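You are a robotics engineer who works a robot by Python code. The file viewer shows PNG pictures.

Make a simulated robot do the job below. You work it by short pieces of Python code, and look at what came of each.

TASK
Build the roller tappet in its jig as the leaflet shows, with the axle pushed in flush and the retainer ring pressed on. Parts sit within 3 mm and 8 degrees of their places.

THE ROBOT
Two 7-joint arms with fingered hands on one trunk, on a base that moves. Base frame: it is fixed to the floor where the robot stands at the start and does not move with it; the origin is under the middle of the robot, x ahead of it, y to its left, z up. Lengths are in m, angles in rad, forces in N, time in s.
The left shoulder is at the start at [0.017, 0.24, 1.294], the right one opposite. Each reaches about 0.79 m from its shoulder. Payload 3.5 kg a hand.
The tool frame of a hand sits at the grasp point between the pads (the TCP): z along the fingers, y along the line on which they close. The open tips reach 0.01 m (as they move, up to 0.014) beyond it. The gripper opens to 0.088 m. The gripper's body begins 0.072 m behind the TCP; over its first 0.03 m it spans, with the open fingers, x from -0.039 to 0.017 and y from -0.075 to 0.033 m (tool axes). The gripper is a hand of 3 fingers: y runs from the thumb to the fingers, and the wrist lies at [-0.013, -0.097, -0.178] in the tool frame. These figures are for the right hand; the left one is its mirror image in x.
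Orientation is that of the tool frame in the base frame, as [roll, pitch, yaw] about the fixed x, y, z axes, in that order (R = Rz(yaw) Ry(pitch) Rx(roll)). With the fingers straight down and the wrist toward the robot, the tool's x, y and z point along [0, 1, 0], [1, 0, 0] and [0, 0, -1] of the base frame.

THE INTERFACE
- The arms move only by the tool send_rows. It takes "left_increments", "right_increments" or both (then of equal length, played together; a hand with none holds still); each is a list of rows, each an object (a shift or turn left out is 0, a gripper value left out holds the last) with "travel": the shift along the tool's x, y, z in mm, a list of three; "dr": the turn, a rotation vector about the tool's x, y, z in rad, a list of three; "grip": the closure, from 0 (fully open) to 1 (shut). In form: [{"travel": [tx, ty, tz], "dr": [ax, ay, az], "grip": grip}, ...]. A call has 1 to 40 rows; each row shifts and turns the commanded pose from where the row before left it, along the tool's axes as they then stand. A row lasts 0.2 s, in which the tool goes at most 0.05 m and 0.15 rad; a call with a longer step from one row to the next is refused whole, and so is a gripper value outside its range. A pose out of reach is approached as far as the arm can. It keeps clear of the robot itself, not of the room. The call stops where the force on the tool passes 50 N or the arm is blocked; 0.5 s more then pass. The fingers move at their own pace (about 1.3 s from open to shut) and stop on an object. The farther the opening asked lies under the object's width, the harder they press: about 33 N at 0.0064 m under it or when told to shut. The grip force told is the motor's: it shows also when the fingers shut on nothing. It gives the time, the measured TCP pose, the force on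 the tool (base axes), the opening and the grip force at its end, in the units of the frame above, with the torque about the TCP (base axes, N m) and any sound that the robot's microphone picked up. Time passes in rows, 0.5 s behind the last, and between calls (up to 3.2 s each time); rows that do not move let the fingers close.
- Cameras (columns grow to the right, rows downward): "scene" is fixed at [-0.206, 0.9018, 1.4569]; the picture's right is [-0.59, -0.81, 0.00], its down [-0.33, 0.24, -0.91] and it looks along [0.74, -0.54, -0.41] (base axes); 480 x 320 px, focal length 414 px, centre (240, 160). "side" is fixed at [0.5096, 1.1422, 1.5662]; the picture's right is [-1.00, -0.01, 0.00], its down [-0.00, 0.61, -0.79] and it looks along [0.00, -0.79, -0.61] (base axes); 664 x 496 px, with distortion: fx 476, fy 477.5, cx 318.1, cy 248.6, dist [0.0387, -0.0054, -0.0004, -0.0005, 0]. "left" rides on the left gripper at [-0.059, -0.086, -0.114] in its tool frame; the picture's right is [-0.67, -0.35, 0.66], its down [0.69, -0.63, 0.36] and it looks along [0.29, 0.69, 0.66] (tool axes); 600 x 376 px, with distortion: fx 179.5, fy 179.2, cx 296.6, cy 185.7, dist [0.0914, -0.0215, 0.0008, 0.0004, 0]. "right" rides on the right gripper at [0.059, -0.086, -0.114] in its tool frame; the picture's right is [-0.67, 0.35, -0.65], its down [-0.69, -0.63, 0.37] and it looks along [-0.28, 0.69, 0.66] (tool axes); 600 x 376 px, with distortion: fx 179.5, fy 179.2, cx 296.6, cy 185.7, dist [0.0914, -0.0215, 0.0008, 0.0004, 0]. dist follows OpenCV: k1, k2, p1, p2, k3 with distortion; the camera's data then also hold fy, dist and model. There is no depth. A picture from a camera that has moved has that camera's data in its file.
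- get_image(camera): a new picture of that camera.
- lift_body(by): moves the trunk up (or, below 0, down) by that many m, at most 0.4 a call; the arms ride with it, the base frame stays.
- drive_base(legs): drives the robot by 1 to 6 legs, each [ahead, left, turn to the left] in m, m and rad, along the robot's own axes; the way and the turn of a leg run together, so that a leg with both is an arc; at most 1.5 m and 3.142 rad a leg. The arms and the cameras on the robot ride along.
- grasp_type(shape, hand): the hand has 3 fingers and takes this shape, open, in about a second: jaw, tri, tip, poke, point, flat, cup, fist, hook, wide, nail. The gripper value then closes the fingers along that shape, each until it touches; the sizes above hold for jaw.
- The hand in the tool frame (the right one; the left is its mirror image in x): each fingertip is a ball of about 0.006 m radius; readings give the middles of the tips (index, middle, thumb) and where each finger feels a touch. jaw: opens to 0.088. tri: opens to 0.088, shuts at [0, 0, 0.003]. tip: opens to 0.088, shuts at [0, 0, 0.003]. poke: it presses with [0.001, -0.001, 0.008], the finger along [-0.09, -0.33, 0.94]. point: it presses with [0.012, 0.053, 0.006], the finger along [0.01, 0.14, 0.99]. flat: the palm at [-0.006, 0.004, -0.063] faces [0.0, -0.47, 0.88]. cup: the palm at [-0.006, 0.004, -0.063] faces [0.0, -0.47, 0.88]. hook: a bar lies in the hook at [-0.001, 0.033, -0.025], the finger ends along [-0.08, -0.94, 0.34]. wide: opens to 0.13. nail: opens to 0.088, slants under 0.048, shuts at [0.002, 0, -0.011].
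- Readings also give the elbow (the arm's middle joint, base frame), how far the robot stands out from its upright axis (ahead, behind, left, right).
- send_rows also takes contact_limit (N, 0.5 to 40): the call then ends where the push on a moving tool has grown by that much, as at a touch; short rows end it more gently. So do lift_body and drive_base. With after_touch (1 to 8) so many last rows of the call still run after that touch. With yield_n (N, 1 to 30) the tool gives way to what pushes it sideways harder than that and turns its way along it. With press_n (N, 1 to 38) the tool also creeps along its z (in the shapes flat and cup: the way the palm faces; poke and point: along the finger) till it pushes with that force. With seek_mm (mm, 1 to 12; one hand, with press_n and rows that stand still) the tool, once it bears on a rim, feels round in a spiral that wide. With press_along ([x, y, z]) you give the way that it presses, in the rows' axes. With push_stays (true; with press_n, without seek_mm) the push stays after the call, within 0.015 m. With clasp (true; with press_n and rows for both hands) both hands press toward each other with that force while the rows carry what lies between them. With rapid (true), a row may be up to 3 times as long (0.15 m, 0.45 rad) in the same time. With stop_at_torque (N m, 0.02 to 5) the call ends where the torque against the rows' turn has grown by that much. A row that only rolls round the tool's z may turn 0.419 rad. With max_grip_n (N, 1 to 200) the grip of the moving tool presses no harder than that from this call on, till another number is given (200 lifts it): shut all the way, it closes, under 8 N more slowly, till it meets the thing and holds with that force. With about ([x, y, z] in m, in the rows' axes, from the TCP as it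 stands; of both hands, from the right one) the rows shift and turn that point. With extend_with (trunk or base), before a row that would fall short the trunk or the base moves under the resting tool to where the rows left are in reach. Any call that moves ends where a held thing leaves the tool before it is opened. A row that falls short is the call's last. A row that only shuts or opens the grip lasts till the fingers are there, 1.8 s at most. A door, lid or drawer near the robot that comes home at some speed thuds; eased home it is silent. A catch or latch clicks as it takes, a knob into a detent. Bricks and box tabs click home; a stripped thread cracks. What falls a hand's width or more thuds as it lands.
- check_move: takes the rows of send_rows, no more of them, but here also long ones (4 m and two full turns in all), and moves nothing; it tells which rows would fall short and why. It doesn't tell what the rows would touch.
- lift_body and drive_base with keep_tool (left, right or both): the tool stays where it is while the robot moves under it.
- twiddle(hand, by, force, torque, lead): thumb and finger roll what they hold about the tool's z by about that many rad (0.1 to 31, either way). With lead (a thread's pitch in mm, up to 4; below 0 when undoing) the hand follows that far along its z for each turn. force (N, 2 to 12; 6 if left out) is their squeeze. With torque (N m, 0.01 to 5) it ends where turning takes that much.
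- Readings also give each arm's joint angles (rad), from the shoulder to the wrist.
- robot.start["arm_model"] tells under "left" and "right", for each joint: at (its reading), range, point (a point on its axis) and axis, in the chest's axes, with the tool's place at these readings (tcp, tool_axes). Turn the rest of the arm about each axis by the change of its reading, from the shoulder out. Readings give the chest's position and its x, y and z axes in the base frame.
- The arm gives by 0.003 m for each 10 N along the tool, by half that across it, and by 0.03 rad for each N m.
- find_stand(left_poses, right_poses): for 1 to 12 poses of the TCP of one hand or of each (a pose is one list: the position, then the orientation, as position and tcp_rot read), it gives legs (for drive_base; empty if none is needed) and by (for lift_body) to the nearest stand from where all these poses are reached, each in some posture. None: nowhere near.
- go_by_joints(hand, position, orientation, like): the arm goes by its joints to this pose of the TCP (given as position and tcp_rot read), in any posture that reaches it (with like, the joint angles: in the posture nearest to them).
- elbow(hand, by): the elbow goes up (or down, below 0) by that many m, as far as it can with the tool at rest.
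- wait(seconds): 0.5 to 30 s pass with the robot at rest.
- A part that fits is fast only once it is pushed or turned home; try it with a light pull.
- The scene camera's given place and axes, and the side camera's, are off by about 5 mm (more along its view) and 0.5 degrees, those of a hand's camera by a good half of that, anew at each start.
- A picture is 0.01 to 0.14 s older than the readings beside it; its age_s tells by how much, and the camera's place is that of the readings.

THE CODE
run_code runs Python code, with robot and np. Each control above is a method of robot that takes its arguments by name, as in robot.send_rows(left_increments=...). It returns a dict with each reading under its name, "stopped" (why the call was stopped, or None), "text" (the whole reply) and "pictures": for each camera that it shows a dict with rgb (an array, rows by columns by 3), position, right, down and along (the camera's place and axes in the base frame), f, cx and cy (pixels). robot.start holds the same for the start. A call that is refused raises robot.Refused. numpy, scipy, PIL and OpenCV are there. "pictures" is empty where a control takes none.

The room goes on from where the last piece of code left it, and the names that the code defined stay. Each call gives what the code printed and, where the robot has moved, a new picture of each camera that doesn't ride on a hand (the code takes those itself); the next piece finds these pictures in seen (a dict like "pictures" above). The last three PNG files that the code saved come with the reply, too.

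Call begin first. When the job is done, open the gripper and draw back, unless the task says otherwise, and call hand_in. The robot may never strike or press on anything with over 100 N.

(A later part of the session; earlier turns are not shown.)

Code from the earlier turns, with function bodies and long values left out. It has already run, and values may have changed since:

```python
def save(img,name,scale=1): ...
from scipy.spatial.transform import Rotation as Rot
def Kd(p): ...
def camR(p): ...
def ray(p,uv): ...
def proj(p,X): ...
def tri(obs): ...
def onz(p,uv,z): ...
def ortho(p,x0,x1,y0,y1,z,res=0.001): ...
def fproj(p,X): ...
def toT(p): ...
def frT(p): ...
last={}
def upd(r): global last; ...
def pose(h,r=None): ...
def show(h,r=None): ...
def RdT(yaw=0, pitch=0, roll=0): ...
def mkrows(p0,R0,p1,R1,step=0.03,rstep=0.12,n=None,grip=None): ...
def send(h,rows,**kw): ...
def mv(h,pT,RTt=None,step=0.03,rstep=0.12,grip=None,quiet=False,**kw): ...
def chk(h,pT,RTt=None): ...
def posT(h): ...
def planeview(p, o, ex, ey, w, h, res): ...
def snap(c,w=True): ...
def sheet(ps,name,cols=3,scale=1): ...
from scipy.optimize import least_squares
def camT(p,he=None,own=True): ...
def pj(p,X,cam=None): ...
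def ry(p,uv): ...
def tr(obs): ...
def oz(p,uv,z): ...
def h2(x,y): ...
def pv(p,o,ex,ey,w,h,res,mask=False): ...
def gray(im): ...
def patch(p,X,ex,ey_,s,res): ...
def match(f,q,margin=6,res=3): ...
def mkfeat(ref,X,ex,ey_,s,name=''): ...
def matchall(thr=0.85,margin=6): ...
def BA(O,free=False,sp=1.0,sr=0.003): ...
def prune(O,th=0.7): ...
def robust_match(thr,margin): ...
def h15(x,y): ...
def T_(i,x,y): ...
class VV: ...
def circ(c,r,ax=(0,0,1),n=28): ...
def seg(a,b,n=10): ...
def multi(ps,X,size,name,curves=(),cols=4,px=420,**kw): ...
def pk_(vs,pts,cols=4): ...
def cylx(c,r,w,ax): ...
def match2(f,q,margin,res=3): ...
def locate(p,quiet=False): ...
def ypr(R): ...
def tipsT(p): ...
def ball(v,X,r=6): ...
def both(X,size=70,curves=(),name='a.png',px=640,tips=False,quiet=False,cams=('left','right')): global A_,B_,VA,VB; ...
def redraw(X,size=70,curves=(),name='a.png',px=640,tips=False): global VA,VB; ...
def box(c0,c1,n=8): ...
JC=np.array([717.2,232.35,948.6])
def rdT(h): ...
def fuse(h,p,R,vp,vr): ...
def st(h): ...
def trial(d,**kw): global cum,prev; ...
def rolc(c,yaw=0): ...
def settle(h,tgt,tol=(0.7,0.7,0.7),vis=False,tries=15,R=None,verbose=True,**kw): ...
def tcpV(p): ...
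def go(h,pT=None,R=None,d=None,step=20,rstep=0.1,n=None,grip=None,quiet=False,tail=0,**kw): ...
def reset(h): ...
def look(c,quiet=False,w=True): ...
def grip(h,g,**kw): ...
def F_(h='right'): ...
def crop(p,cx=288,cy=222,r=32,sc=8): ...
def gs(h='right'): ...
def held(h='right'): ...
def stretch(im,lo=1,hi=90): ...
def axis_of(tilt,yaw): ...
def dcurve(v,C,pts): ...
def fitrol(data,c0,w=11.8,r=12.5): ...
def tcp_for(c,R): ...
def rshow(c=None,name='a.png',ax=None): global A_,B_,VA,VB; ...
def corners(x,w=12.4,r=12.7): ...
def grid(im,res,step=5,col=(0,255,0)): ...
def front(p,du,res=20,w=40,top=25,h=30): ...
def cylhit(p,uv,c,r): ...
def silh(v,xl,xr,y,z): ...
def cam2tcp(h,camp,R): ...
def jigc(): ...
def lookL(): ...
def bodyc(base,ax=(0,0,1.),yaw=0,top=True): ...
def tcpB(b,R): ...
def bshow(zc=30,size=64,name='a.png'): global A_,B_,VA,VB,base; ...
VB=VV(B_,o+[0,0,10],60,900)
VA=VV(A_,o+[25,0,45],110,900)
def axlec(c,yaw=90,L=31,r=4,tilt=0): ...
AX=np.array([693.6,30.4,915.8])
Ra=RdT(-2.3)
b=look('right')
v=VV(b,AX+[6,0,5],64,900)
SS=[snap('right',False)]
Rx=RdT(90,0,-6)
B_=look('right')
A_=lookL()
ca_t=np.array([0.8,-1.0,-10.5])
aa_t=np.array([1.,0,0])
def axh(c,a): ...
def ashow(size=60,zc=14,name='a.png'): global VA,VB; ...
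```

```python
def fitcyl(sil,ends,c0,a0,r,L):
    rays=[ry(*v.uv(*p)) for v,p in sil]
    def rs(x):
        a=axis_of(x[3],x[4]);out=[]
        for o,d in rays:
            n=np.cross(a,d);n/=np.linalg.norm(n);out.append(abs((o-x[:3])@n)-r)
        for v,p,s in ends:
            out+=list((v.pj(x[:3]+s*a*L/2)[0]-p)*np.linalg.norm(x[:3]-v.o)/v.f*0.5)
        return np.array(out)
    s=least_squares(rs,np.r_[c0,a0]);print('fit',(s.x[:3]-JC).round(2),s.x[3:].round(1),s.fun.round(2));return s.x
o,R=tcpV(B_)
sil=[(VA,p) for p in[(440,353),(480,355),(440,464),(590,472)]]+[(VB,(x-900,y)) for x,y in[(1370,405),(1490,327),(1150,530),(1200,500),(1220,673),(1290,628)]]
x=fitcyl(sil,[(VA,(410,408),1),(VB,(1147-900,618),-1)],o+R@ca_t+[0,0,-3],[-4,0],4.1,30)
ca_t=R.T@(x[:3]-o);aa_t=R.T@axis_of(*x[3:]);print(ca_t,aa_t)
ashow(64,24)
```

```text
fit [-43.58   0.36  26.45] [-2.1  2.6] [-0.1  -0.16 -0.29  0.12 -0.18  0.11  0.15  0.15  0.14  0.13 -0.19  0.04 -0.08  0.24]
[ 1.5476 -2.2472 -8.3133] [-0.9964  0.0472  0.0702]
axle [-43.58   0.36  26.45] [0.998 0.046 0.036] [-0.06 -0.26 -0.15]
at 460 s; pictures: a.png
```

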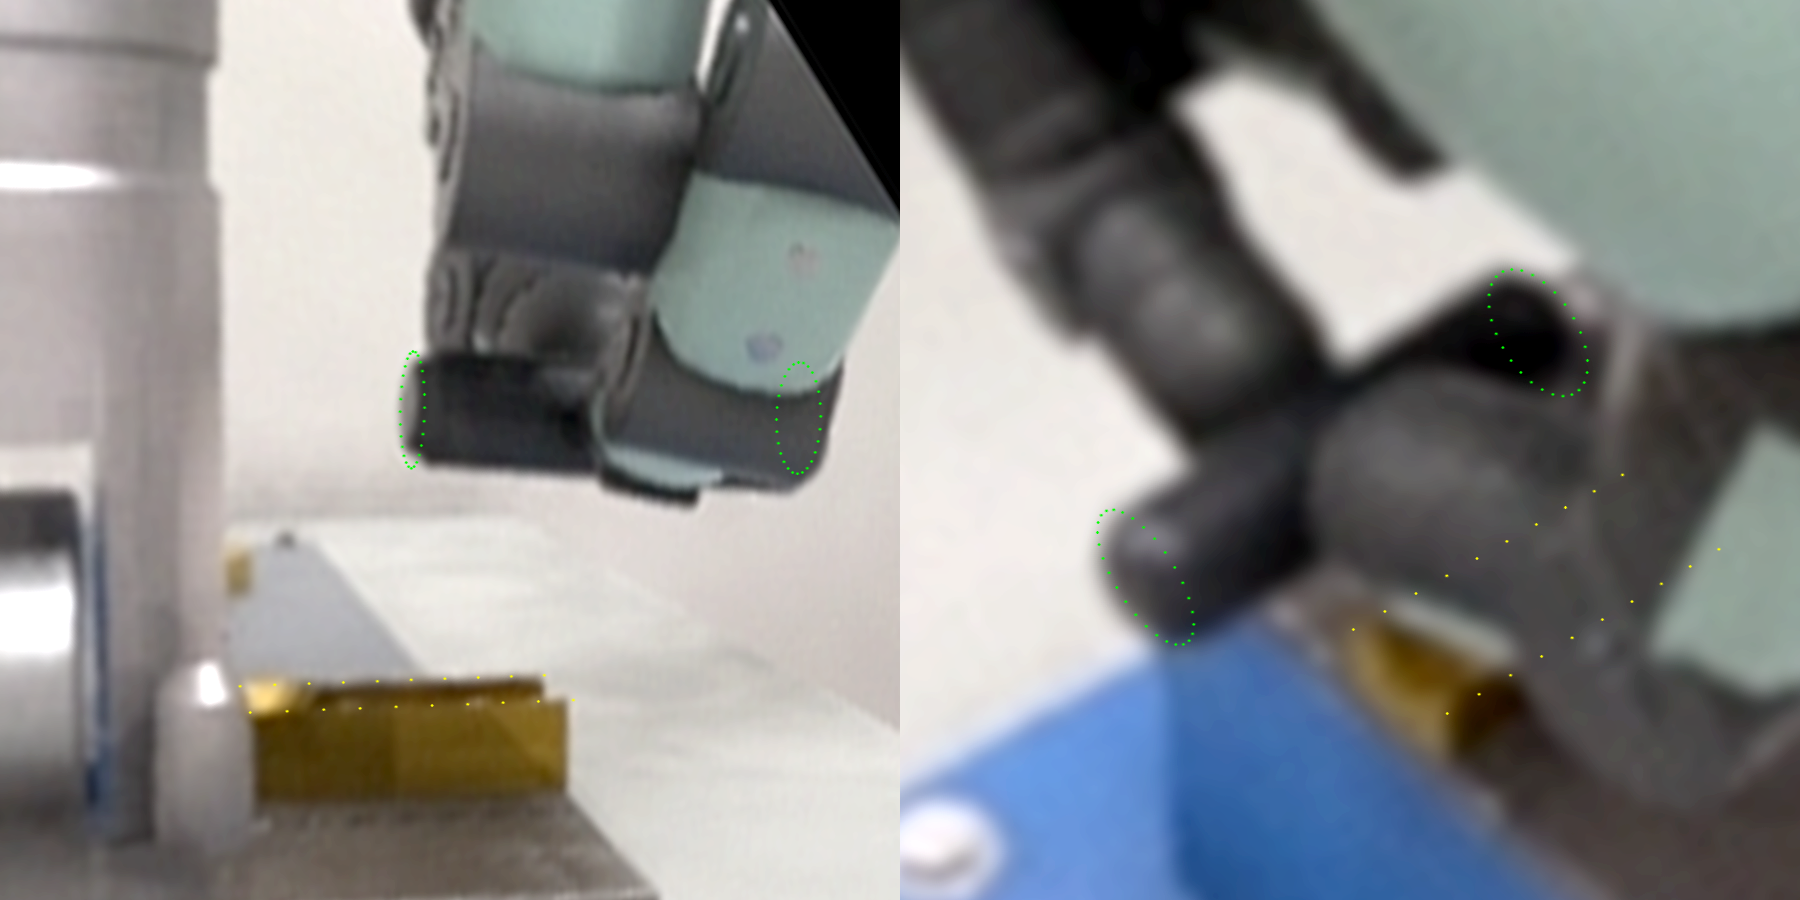

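```python
Rx2=Rot.from_euler('z',-2.3,degrees=True).as_matrix()@Rx
def tcpA(c,R): return np.array(c)-R@ca_t
r=go('right',tcpA(JC+[-32.7,0,20],Rx2),Rx2,step=2,rstep=0.02,contact_limit=2);gs()
if not r['stopped']: 
    look('right');r=go('right',tcpA(JC+[-32.7,0,13],Rx2),Rx2,step=1,contact_limit=2,tail=3);gs()
B_=look('right');A_=lookL();ashow(50,14);save(A_['rgb'],'l.png',2)
```

```text
right est [686.9 234.3 960.6] [87.7  0.  -6. ] read [686.4 233.2 961.4] F [ 0.6  0.2 -0.6] w 0.0052 gf 4.9 stop None
461.6 F [ 0.62  0.17 -0.6 ] tips [  2.8   6.4  -9.3   1.8  -9.8 -12.2] touch [[0.0034, 0.0025, -0.0103], None, [0.0036, -0.005, -0.011]] w 0.0052 gf 4.9 None
locate right 7 shift [ 1.77  1.55 -0.06] rot [ 1.8  0.4 -2.4] sd [0.28 0.14 0.26] med px 0.059
  tcpV [686.35 234.98 960.95] ypr [87.86  0.07 -5.99]
right est [687.  234.4 953.5] [87.7  0.  -6. ] read [686.5 233.7 953.6] F [-0.  -0.3 -0.4] w 0.0052 gf 4.9 stop None
464.4 F [-0.39 -0.29 -0.05] tips [  2.8   6.4  -9.3   1.8  -9.8 -12.2] touch [[0.0032, 0.0035, -0.01], None, [0.0029, -0.0047, -0.0108]] w 0.0052 gf 4.9 None
locate right 8 shift [0.19 1.35 0.42] rot [ 0.5 -0.5  1. ] sd [0.25 0.13 0.24] med px 0.064
  tcpV [685.9  235.27 953.48] ypr [87.86  0.09 -5.94]
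left shift [-0.23  0.   -0.59]
axle [-33.79   0.78  12.99] [0.999 0.01  0.033] [ 0.14 -0.09 -0.09]
at 465 s; pictures: scene, side, a.png, l.png
```

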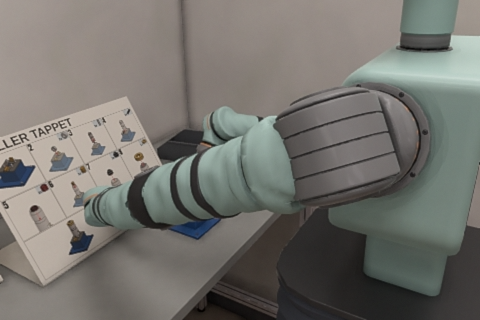

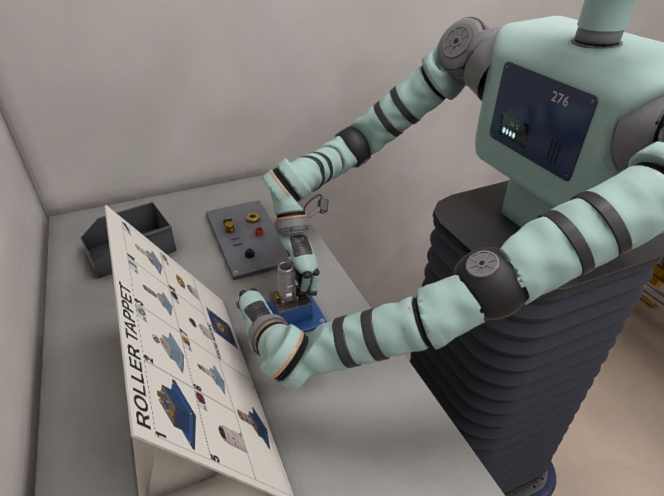

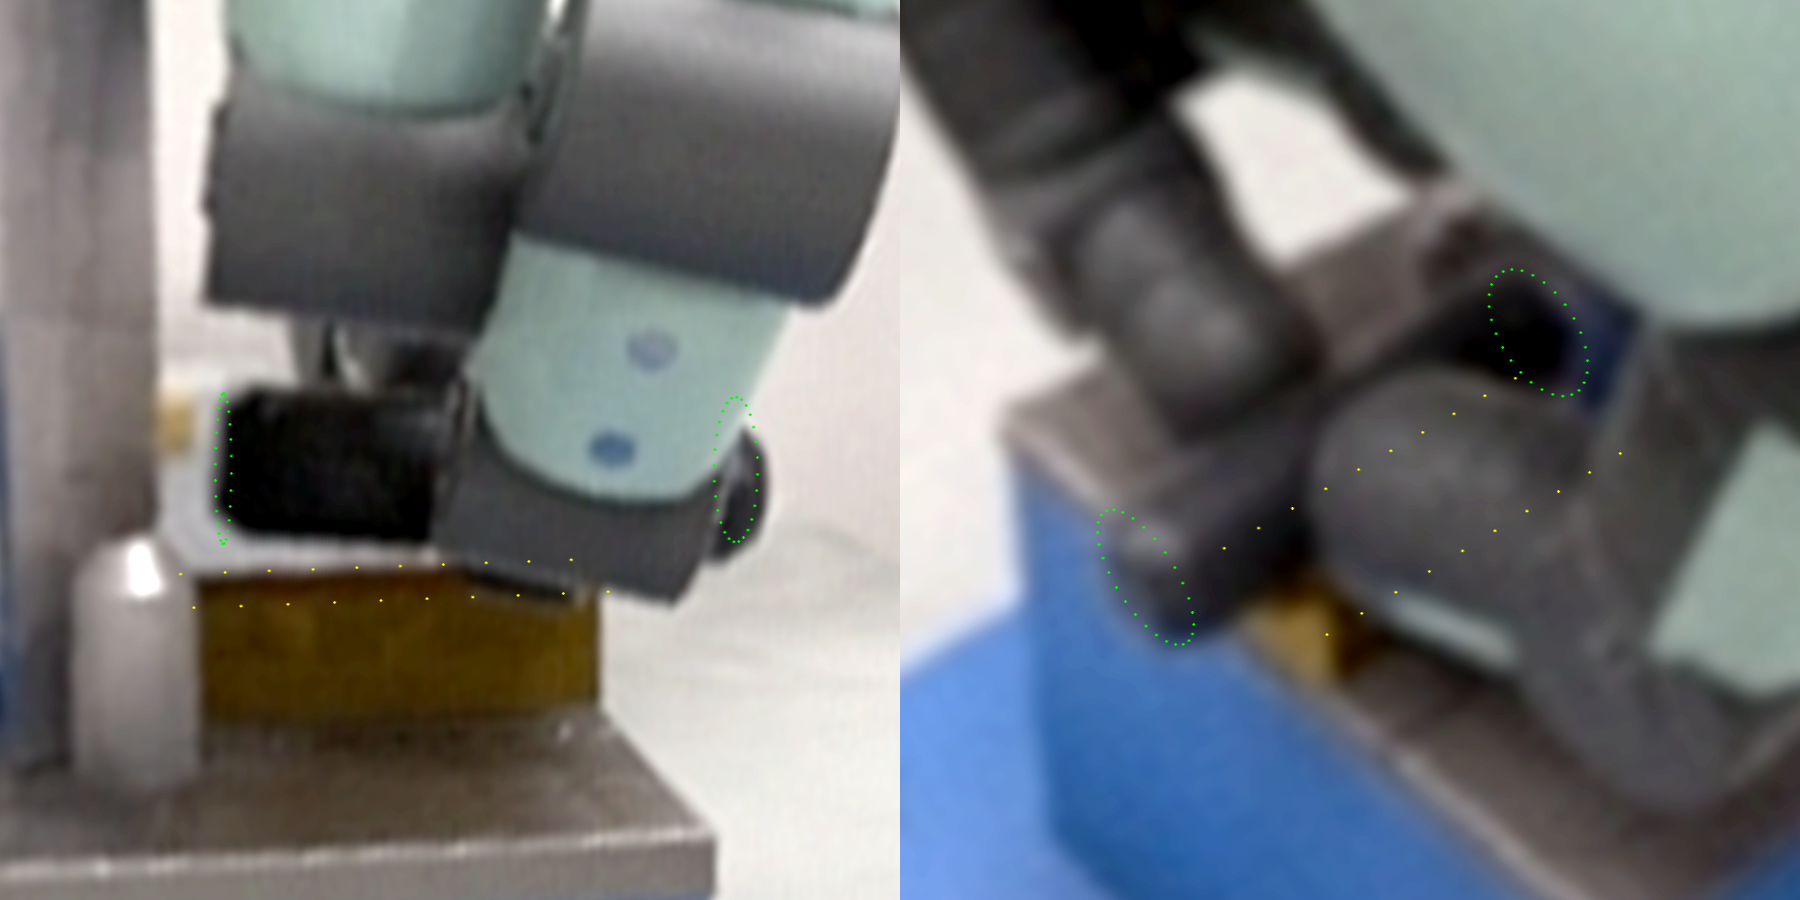

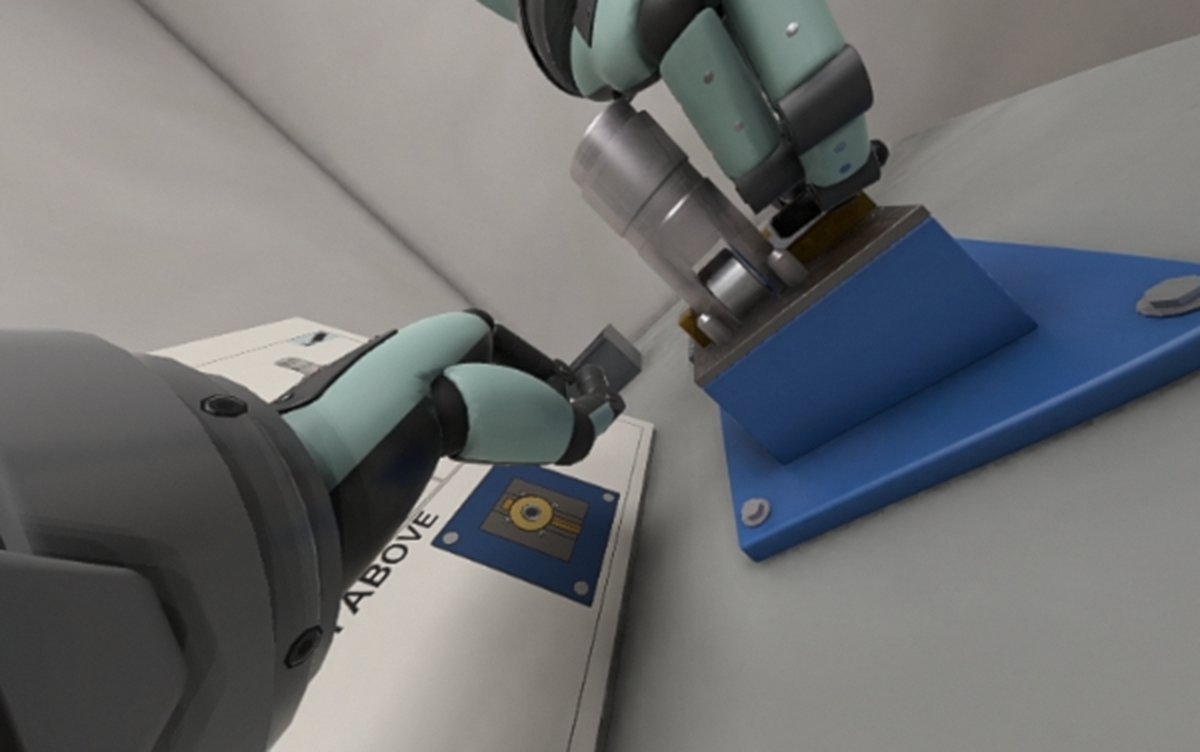

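```python
r=go('right',d=(1.4,-0.6,-0.5),step=0.8,contact_limit=1.8,tail=3);gs()
if not r['stopped']: r=go('right',d=(0,0,-4),step=0.6,contact_limit=1.8,tail=3)
send('right',[{}]*4);gs()
B_=look('right');A_=lookL();ashow(50,14)
```

```text
right est [688.1 234.  953.1] [87.76  0.03 -5.98] read [688.1 233.7 955.1] F [-0.  -1.4  0.2] w 0.0052 gf 5.5 stop None
466.3 F [-0.11 -0.23 -0.2 ] tips [  2.8   6.4  -9.3   1.8  -9.8 -12.2] touch [[0.0026, 0.0028, -0.0104], None, [0.0031, -0.004, -0.0103]] w 0.0052 gf 5.5 None
right est [687.3 232.8 953.3] [87.87  0.15 -5.9 ] read [687.3 232.8 953.3] F [ 0.1 -0.1 -0.2] w 0.0051 gf 5.0 stop stopped in row 5 (right hand): the force on the tool changed by as much as was asked; the commanded pose now lies on the row's line, as far along as the tool got
468.6 F [ 0.27  0.06 -0.1 ] tips [  3.1   7.2 -11.2   1.8  -9.8 -12.2] touch [[0.0035, 0.003, -0.0094], None, [0.0032, -0.0061, -0.0105]] w 0.0051 gf 4.9 None
locate right 7 shift [0.5  0.03 0.84] rot [ 0.1 -0.8 -0.3] sd [0.27 0.13 0.25] med px 0.061
  tcpV [688.4  234.38 952.01] ypr [87.89  0.08 -6.  ]
left shift [-0.23  0.   -0.61]
axle [-31.29  -0.11  11.52] [0.999 0.01  0.034] [ 0.35 -0.56 -0.16]
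at 469 s; pictures: scene, side, a.png
```

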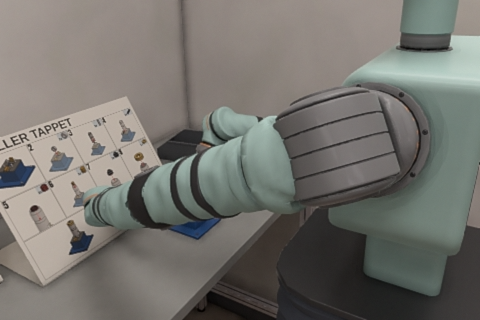

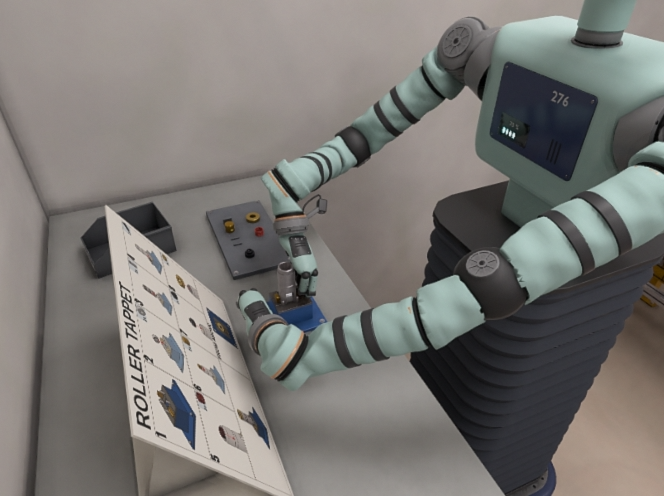

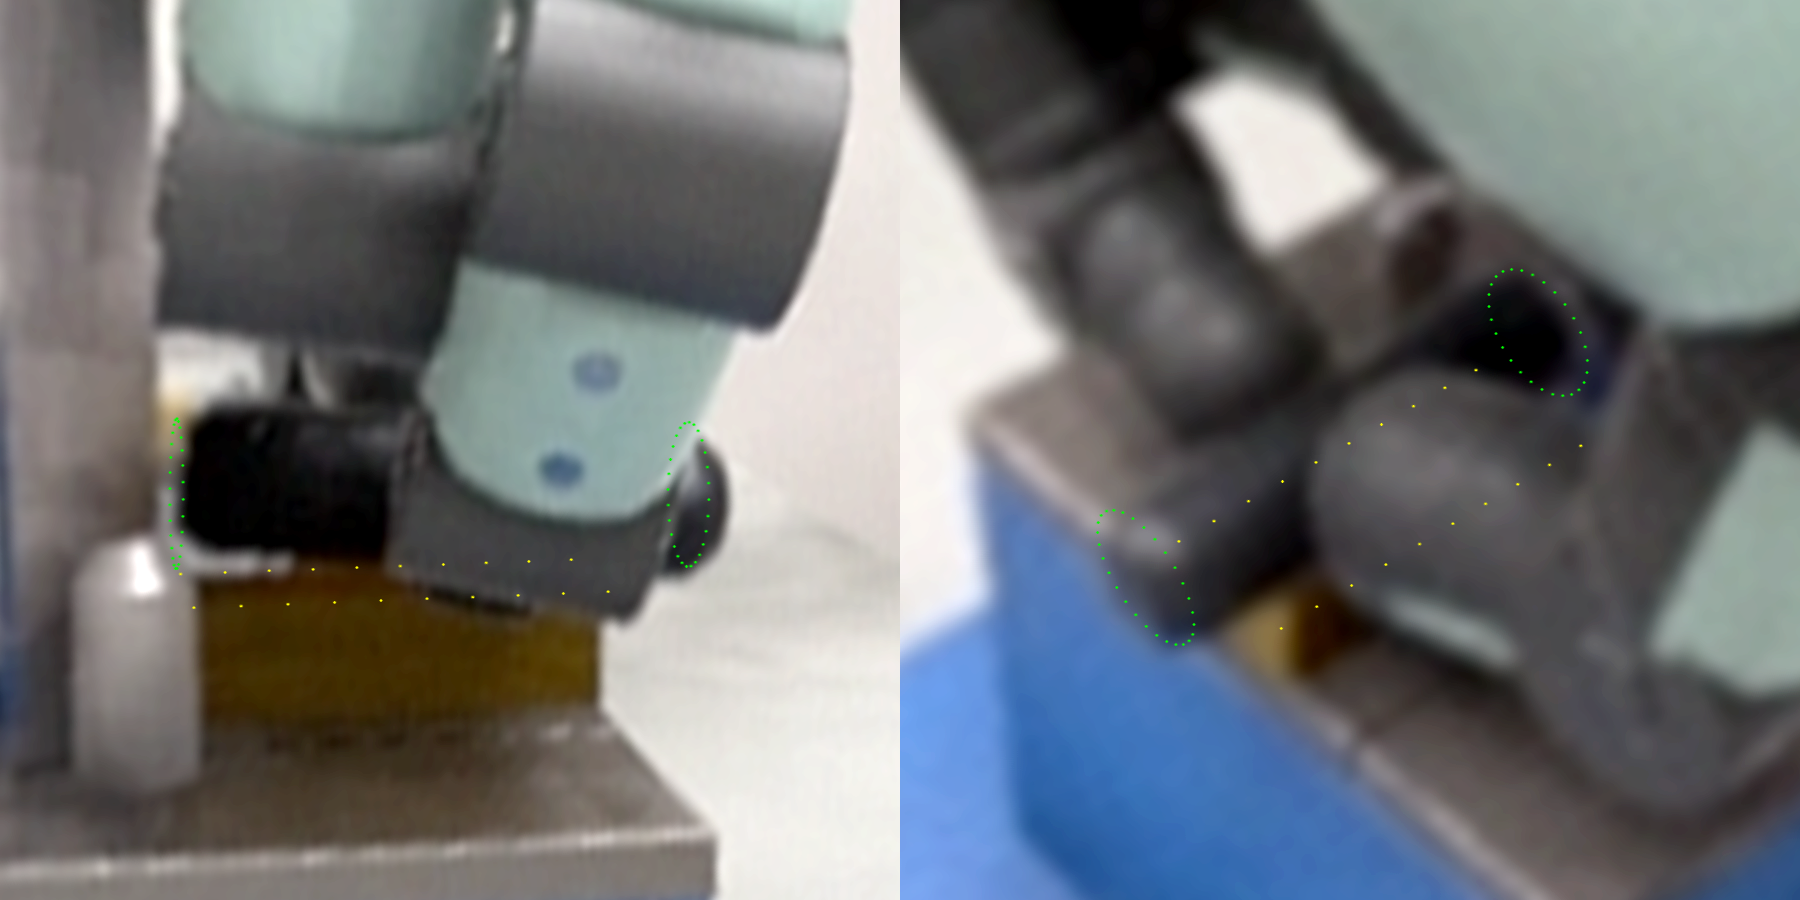

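```python
r=grip('right',0.8,max_grip_n=5);send('right',[{}]*3);gs()
go('right',d=(-6,0,22),step=3,contact_limit=3);gs()
B_=look('right');A_=lookL()
VA=VV(A_,JC+[-25,0,10],56,900);VB=VV(B_,JC+[-30,0,8],56,900)
for v in(VA,VB): v.im=stretch(v.im,1,95);v.draw(axh(JC+[-32,0,8.6],np.array([1.,0,0])))
sheet([VA.im,VB.im],'a.png',2)
```

```text
right est [688.2 234.  952.3] [87.89  0.08 -6.  ] read [687.2 232.8 953.4] F [-0.1  0.1  0.7] w 0.017 gf 0.0 stop None
[('right_fingertips', [[0.0017, 0.015, -0.0101], [-0.0071, -0.0035, -0.0418], [0.0028, -0.015, -0.0124]])] []
471.0 F [ 0.2  -0.32  0.18] tips [  1.7  15.  -10.1   2.8 -15.  -12.4] touch None w 0.0171 gf 0.0 None
right est [682.4 233.8 974.3] [87.89  0.08 -6.  ] read [683.4 232.9 974.5] F [-0.2 -0.3  0. ] w 0.0171 gf 0.0 stop None
472.9 F [-0.25 -0.33  0.  ] tips [  1.7  15.  -10.1   2.8 -15.  -12.4] touch None w 0.0171 gf 0.0 None
locate right 7 shift [-0.96  0.95 -0.42] rot [ 1.2 -0.3  0.9] sd [0.2  0.14 0.27] med px 0.048
  tcpV [681.85 234.17 973.93] ypr [87.89  0.1  -5.9 ]
left shift [-0.25  0.   -0.53]
at 473 s; pictures: scene, side, a.png
```

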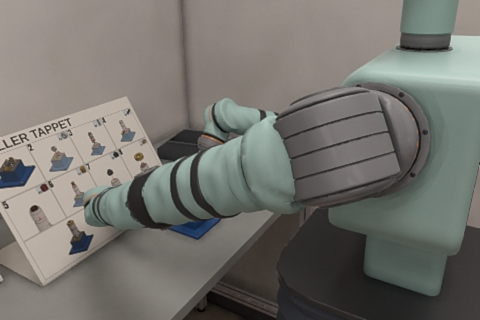

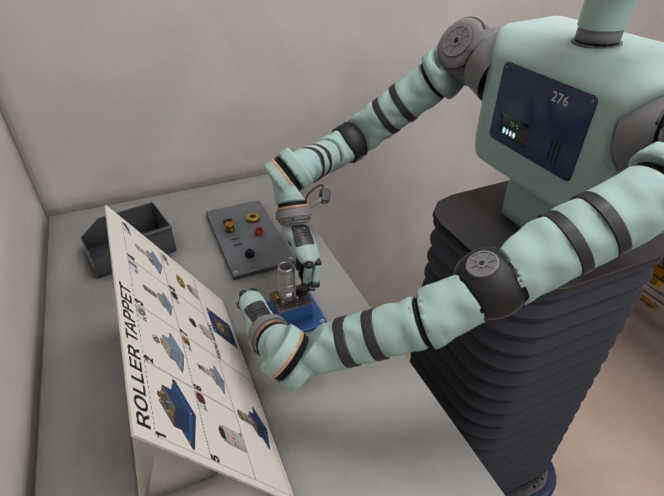

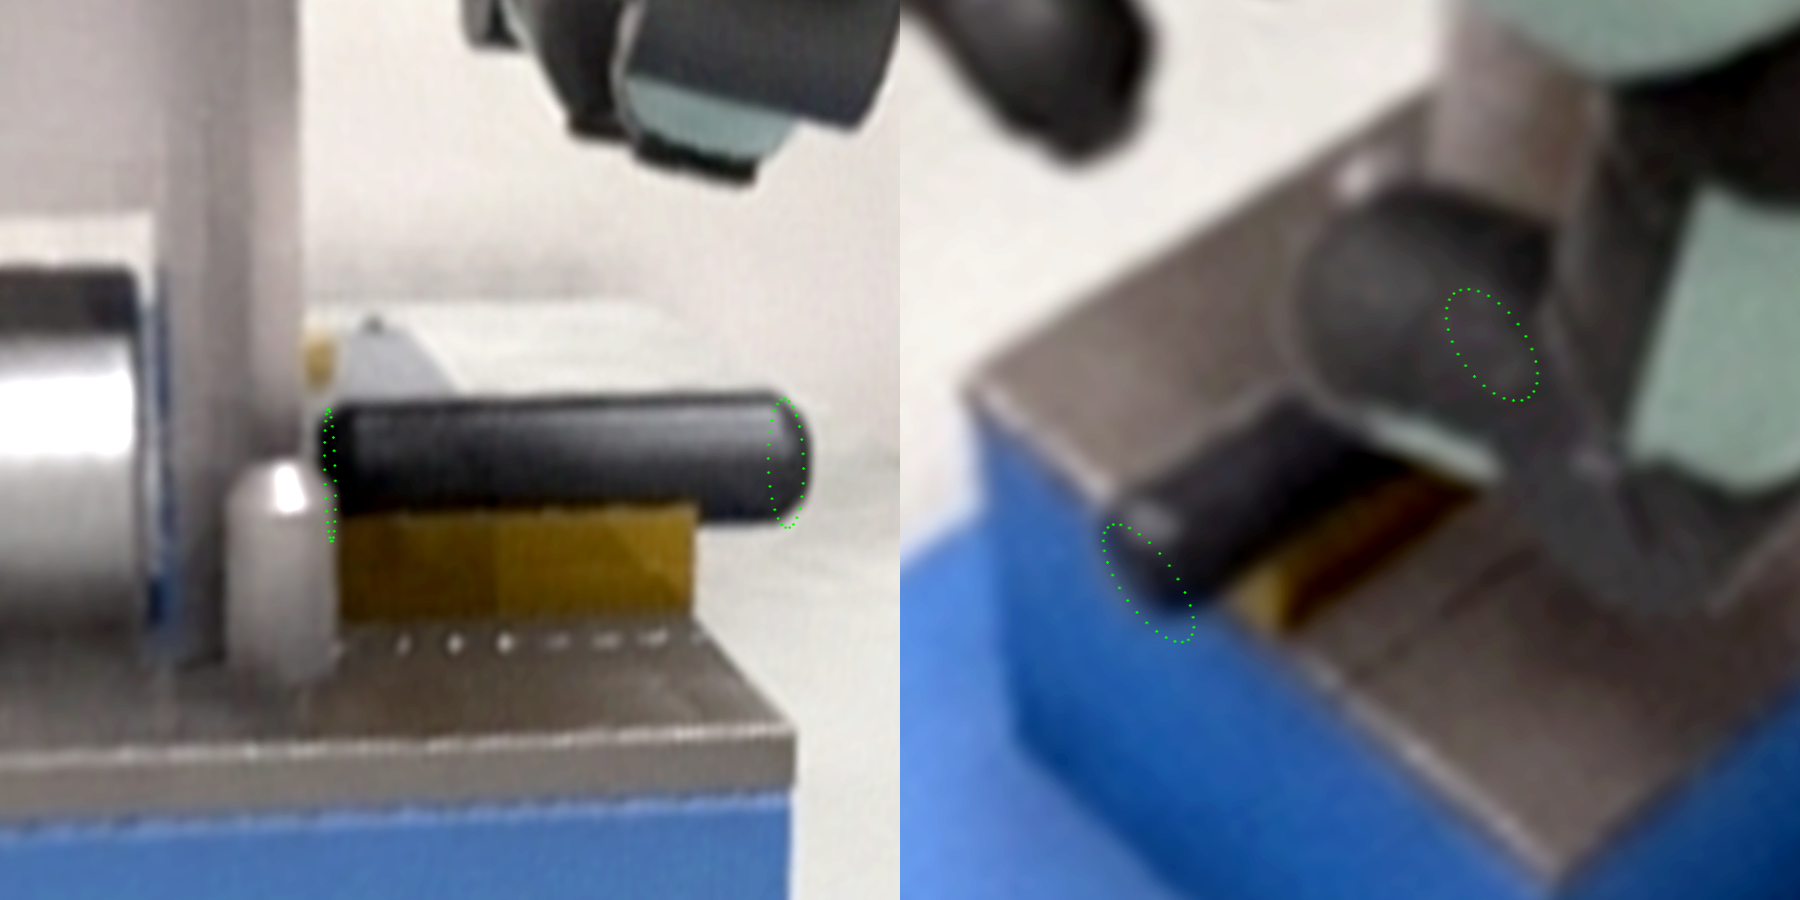

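```python
go('right',[650,225,1010],RdT(70),step=10,quiet=True)
upd(robot.grasp_type(shape='poke',hand='right'));print(last['right_fingertips'],last['right_grip_width'])
for o_ in[(0,-50,0),(0,-42,0),(15,-45,0)]:
    print(o_);chk('right',[655,232,985],RdT(*o_))
```

```text
[[0.0014, 0.0046, 0.0042], [-0.0066, -0.0035, -0.0365], [0.0096, 0.0015, -0.0296]] 0.0
(0, -50, 0)
every row is in reach
right fingertips at the last pose, as now bent (base frame): [[0.517, 0.473, 0.986], [0.487, 0.452, 1.007], [0.488, 0.47, 1.006]]
(0, -42, 0)
every row is in reach
right fingertips at the last pose, as now bent (base frame): [[0.517, 0.473, 0.985], [0.49, 0.453, 1.011], [0.491, 0.471, 1.008]]
(15, -45, 0)
every row is in reach
right fingertips at the last pose, as now bent (base frame): [[0.516, 0.474, 0.986], [0.494, 0.447, 1.01], [0.49, 0.464, 1.007]]
at 476 s; pictures: scene, side
```

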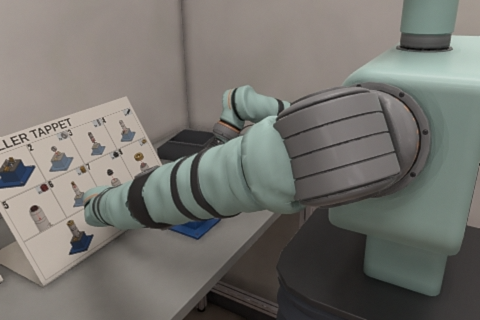

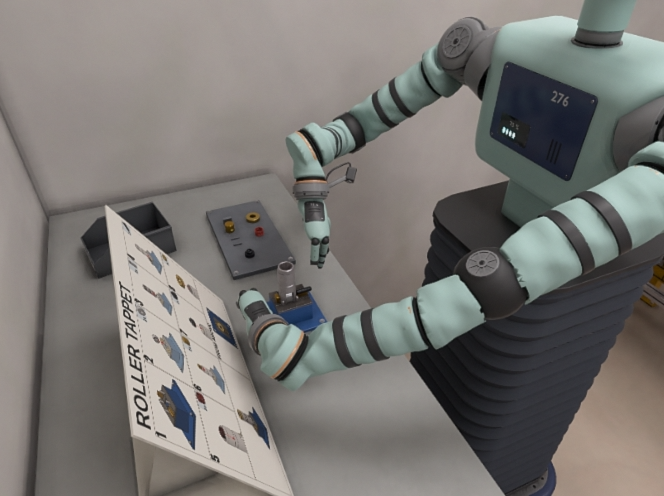

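```python
Rk=RdT(0,-50)
go('right',[650,231,1000],Rk,step=10,rstep=0.1)
print(np.round(toT(last['right_elbow']),3),last['right_joint angles'])
go('right',[675,231,980],Rk,step=5,contact_limit=2);gs()
B_=look('right');A_=lookL();o,R=tcpV(B_);print(tipsT(B_)-JC)
im=grid(stretch(pv(A_,JC+[-10,0,60],(-1,0,0),(0,0,-1),65,65,14),1,98),14)
VB=VV(B_,JC+[-35,0,22],70,910);VB.draw([ball(VB,t) for t in tipsT(B_)],(255,255,0))
sheet([im,VB.im],'a.png',2)
```

```text
right est [ 650.   230.9 1000. ] [ -0.06 -49.99  -0.02] read [ 649.9  229.6 1000.2] F [-0.4 -0.4  0.2] w 0.0 gf 0.0 stop None
[0.193 0.098 0.997] [-0.267, -0.021, -0.565, 2.053, -1.002, -0.609, 1.11]
right est [675.1 230.8 980. ] [ -0.02 -49.99  -0.02] read [676.  229.3 980.2] F [-0.6  0.2 -0.5] w 0.0 gf 0.1 stop None
482.0 F [-0.55  0.23 -0.5 ] tips [  2.    1.    3.1   4.4  -2.8 -33.5] touch None w 0.0 gf 0.1 None
locate right 45 shift [-0.75 -0.12  1.47] rot [ 1.8 -0.1 -1.8] sd [0.11 0.13 0.15] med px 0.065
  tcpV [674.45 230.17 980.65] ypr [ -0.29 -49.96  -0.09]
left shift [ 0.27  0.   -0.55]
[[-39.7243  -0.2006  30.8184]
 [-74.3714  -9.961   54.8004]
 [-70.1723   2.4097  51.4549]]
at 483 s; pictures: scene, side, a.png
```

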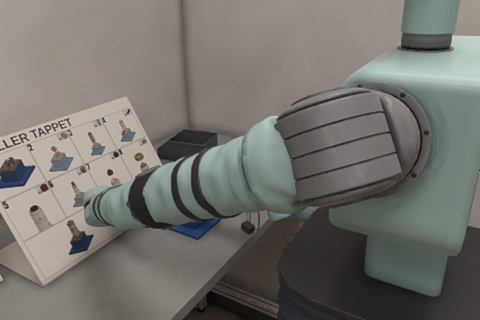

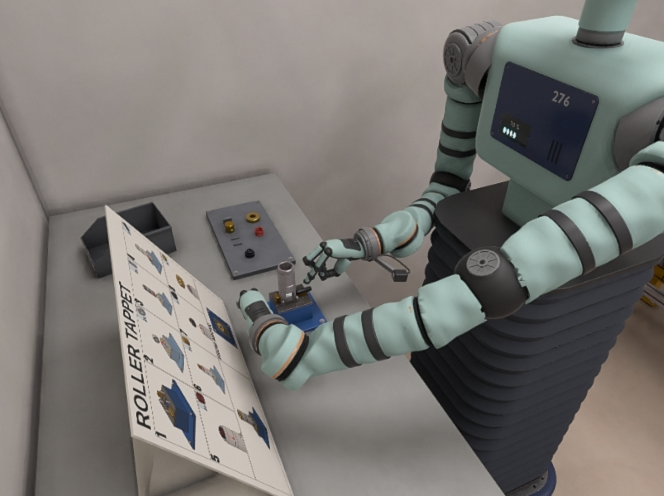

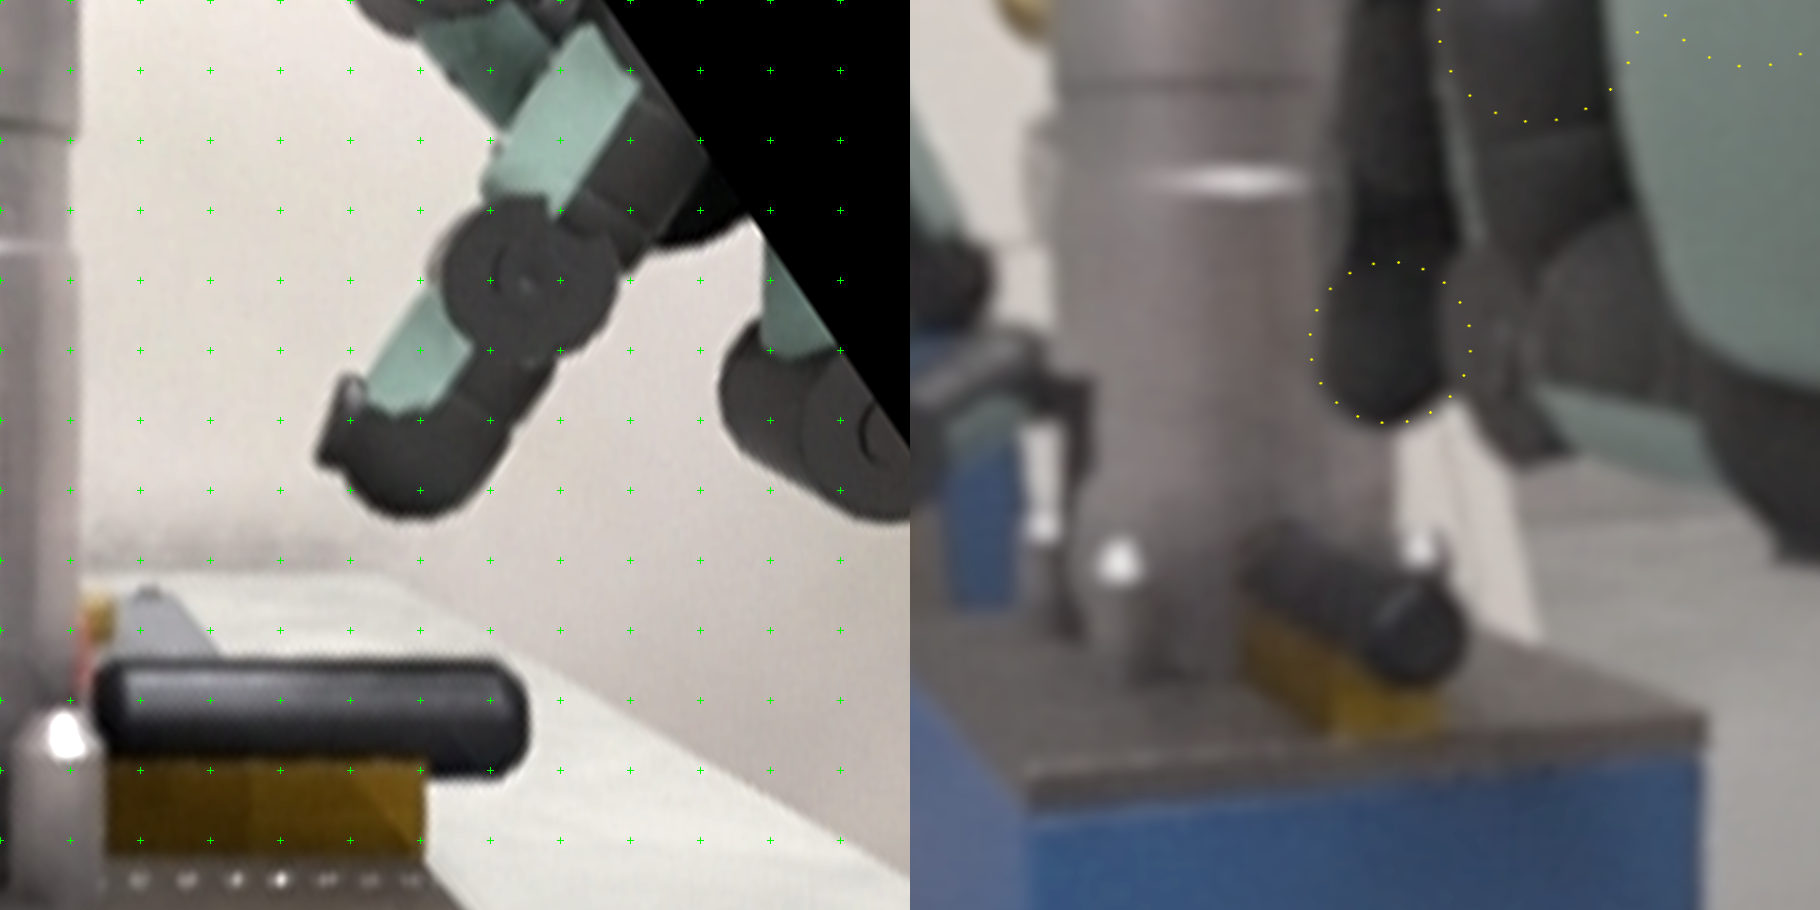

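```python
go('right',[655,230.3,978],Rk,step=5,quiet=True)
go('right',[656,230.3,963.8],Rk,step=2,contact_limit=2,tail=2);gs()
def pshow(name='a.png'):
    global A_,B_
    B_=look('right');A_=lookL();print('tip',(tipsT(B_)[0]-JC).round(2),F_())
    im=grid(stretch(pv(A_,JC+[25,0,35],(-1,0,0),(0,0,-1),90,40,16),1,98),16)
    VB=VV(B_,JC+[-35,0,12],50,640);VB.im=stretch(VB.im,1,95);VB.draw([ball(VB,t) for t in tipsT(B_)[:1]],(255,255,0))
    save(np.hstack([im,VB.im]),name)
pshow()
```

```text
right est [656.  230.2 963.8] [  0.01 -50.    -0.  ] read [655.9 228.9 963.6] F [-0.4  0.4 -1.2] w 0.0 gf 0.0 stop None
486.1 F [-0.17  0.42 -0.28] tips [  2.    1.    3.1   4.4  -2.8 -33.5] touch None w 0.0 gf 0.0 None
locate right 40 shift [0.5  0.28 1.26] rot [ 2.4  1.4 -1.2] sd [0.15 0.17 0.19] med px 0.054
  tcpV [655.08 229.15 964.33] ypr [  0.12 -49.93   0.02]
left shift [ 0.34  0.   -0.59]
tip [-59.1   -1.19  14.5 ] [-0.11  0.    0.03]
at 487 s; pictures: scene, side
```

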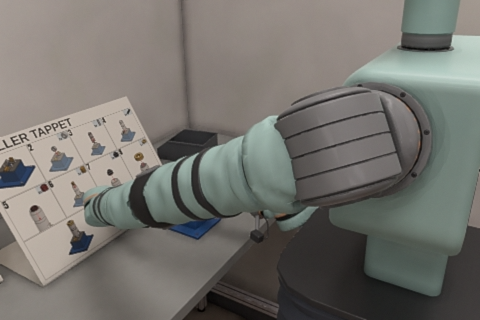

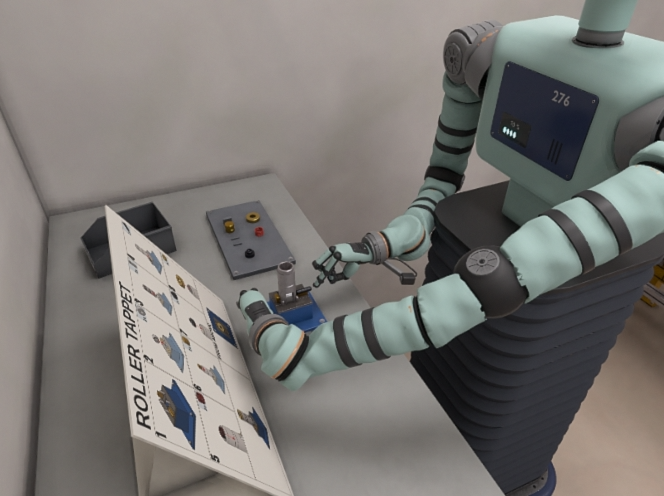

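```python
def pshow(name='a.png',new=True):
    global A_,B_
    if new: B_=look('right');A_=lookL()
    print('tip',(tipsT(B_)[0]-JC).round(2),F_())
    im=grid(stretch(pv(A_,JC+[25,0,35],(-1,0,0),(0,0,-1),90,40,14),1,98),14)
    VB=VV(B_,JC+[-35,0,12],56,560);VB.im=stretch(VB.im,1,95);VB.draw([ball(VB,t) for t in tipsT(B_)[:1]],(255,255,0))
    save(np.hstack([im,VB.im]),name)
pshow(new=False)
```

```text
tip [-59.1   -1.19  14.5 ] [-0.11  0.    0.03]
at 487 s; pictures: a.png
```

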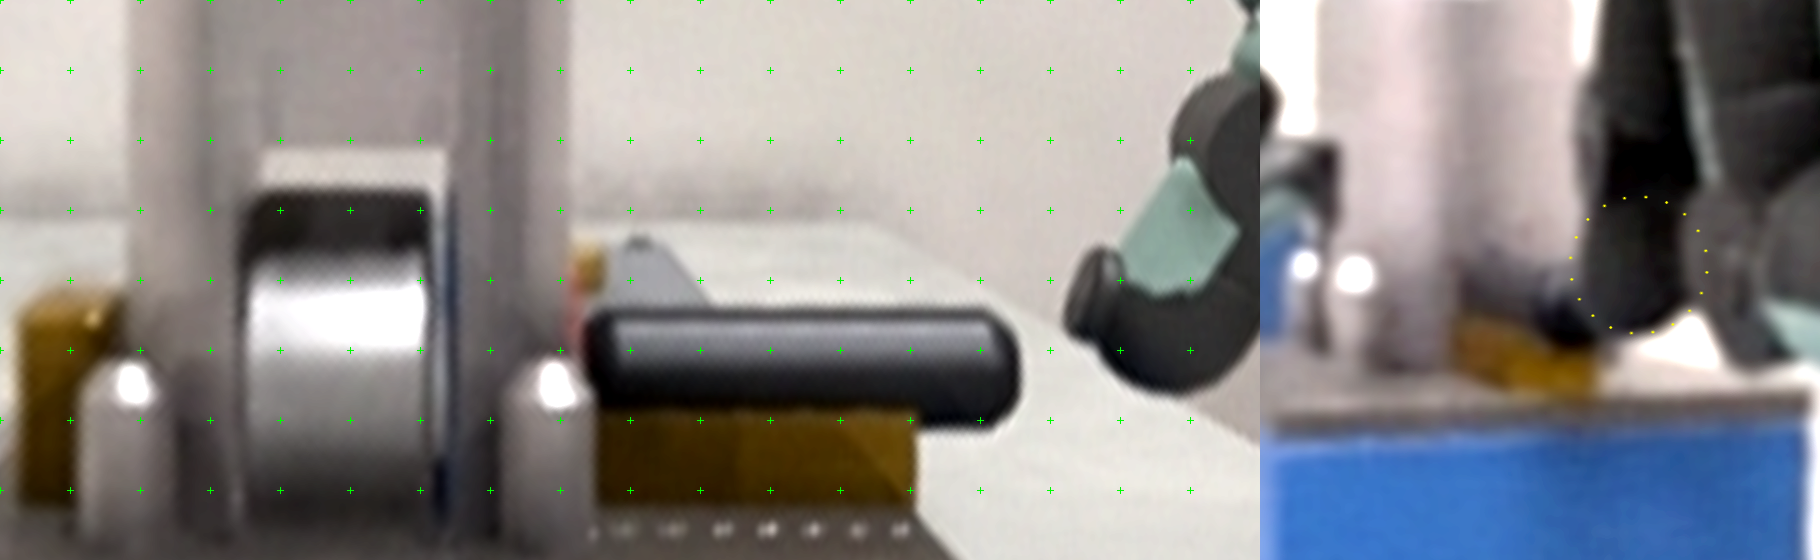

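```python
go('right',d=(2,1.0,-1.1),step=1,contact_limit=2,quiet=True)
r=go('right',d=(10,0,0),step=1,contact_limit=4,tail=3);gs();pshow()
```

```text
right est [667.7 231.1 962.8] [  0.07 -49.96   0.01] read [666.4 232.3 962.7] F [0.1 0.7 0.5] w 0.0 gf 0.1 stop None
490.4 F [-0.08  0.14 -0.18] tips [  2.    1.    3.1   4.4  -2.8 -33.5] touch None w 0.0 gf 0.1 None
locate right 37 shift [-0.68 -0.61  0.13] rot [0.3 1.2 0.1] sd [0.14 0.16 0.18] med px 0.059
  tcpV [666.34 231.22 963.09] ypr [  0.09 -49.94   0.04]
left shift [ 0.29  0.   -0.57]
tip [-47.84   0.88  13.26] [0.23 0.44 0.19]
at 491 s; pictures: scene, side, a.png
```

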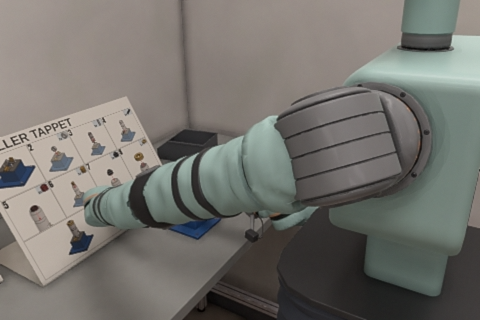

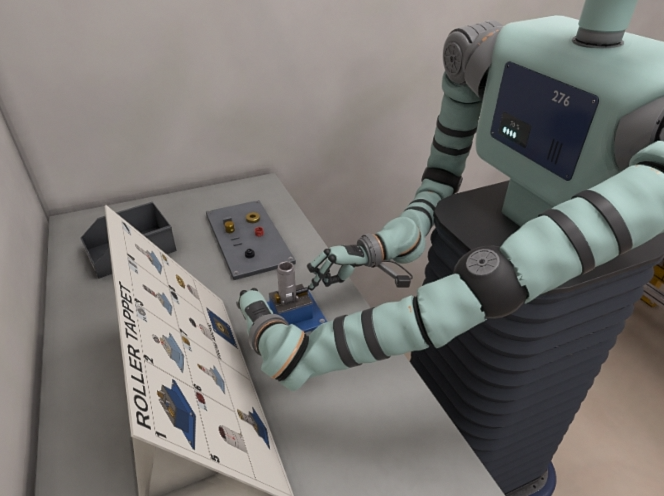

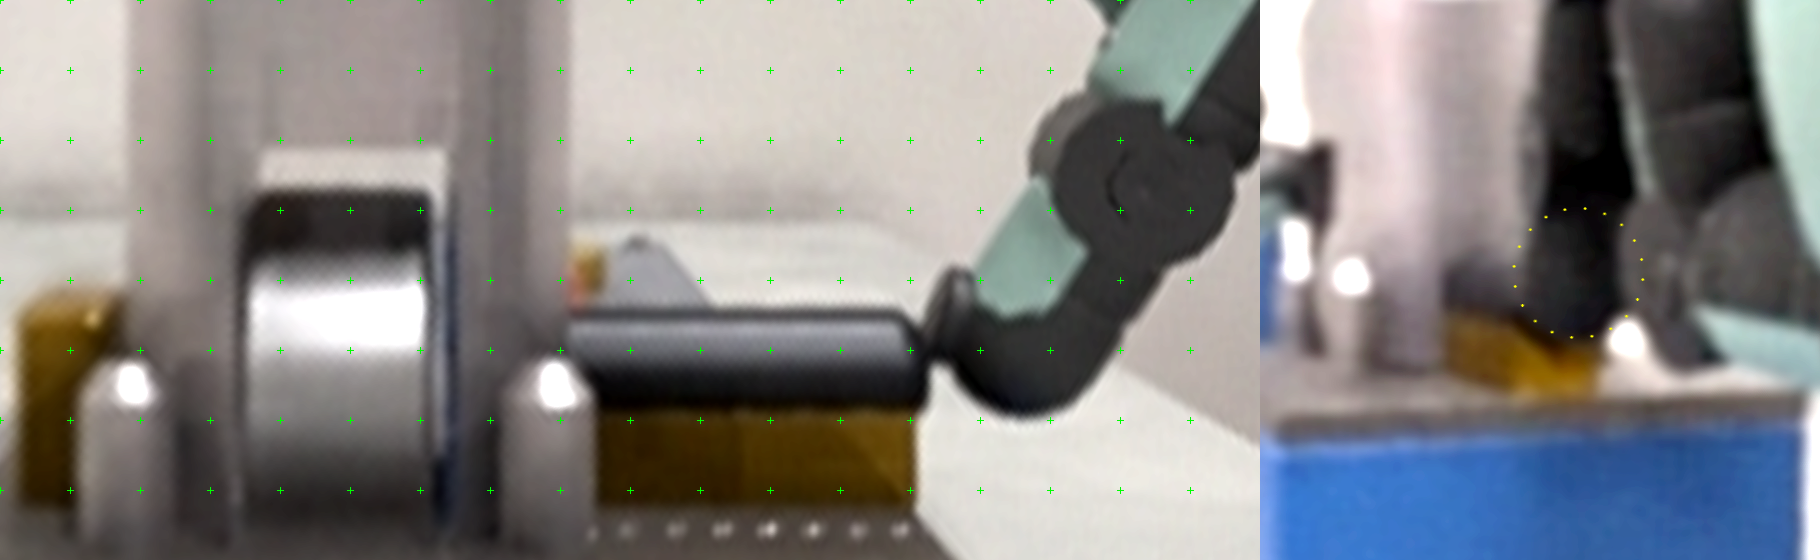

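```python
r=go('right',d=(1.5,-0.6,0.3),step=0.8,contact_limit=4,quiet=True)
r=go('right',d=(10,0,0),step=1,contact_limit=4,tail=3);gs();pshow()
```

```text
right est [678.9 230.6 963.1] [  0.08 -49.95   0.02] read [678.7 232.  963.3] F [0.  0.3 1. ] w 0.0 gf 0.0 stop None
494.9 F [ 0.21 -0.08 -0.1 ] tips [  2.    1.    3.1   4.4  -2.8 -33.5] touch None w 0.0 gf 0.0 None
locate right 40 shift [-1.03 -0.03  0.87] rot [ 1.7  1.9 -2.2] sd [0.12 0.14 0.15] med px 0.056
  tcpV [678.4  230.52 964.16] ypr [  0.12 -49.92   0.02]
left shift [ 0.26  0.   -0.56]
tip [-35.79   0.18  14.33] [0.04 0.18 0.05]
at 495 s; pictures: scene, side, a.png
```

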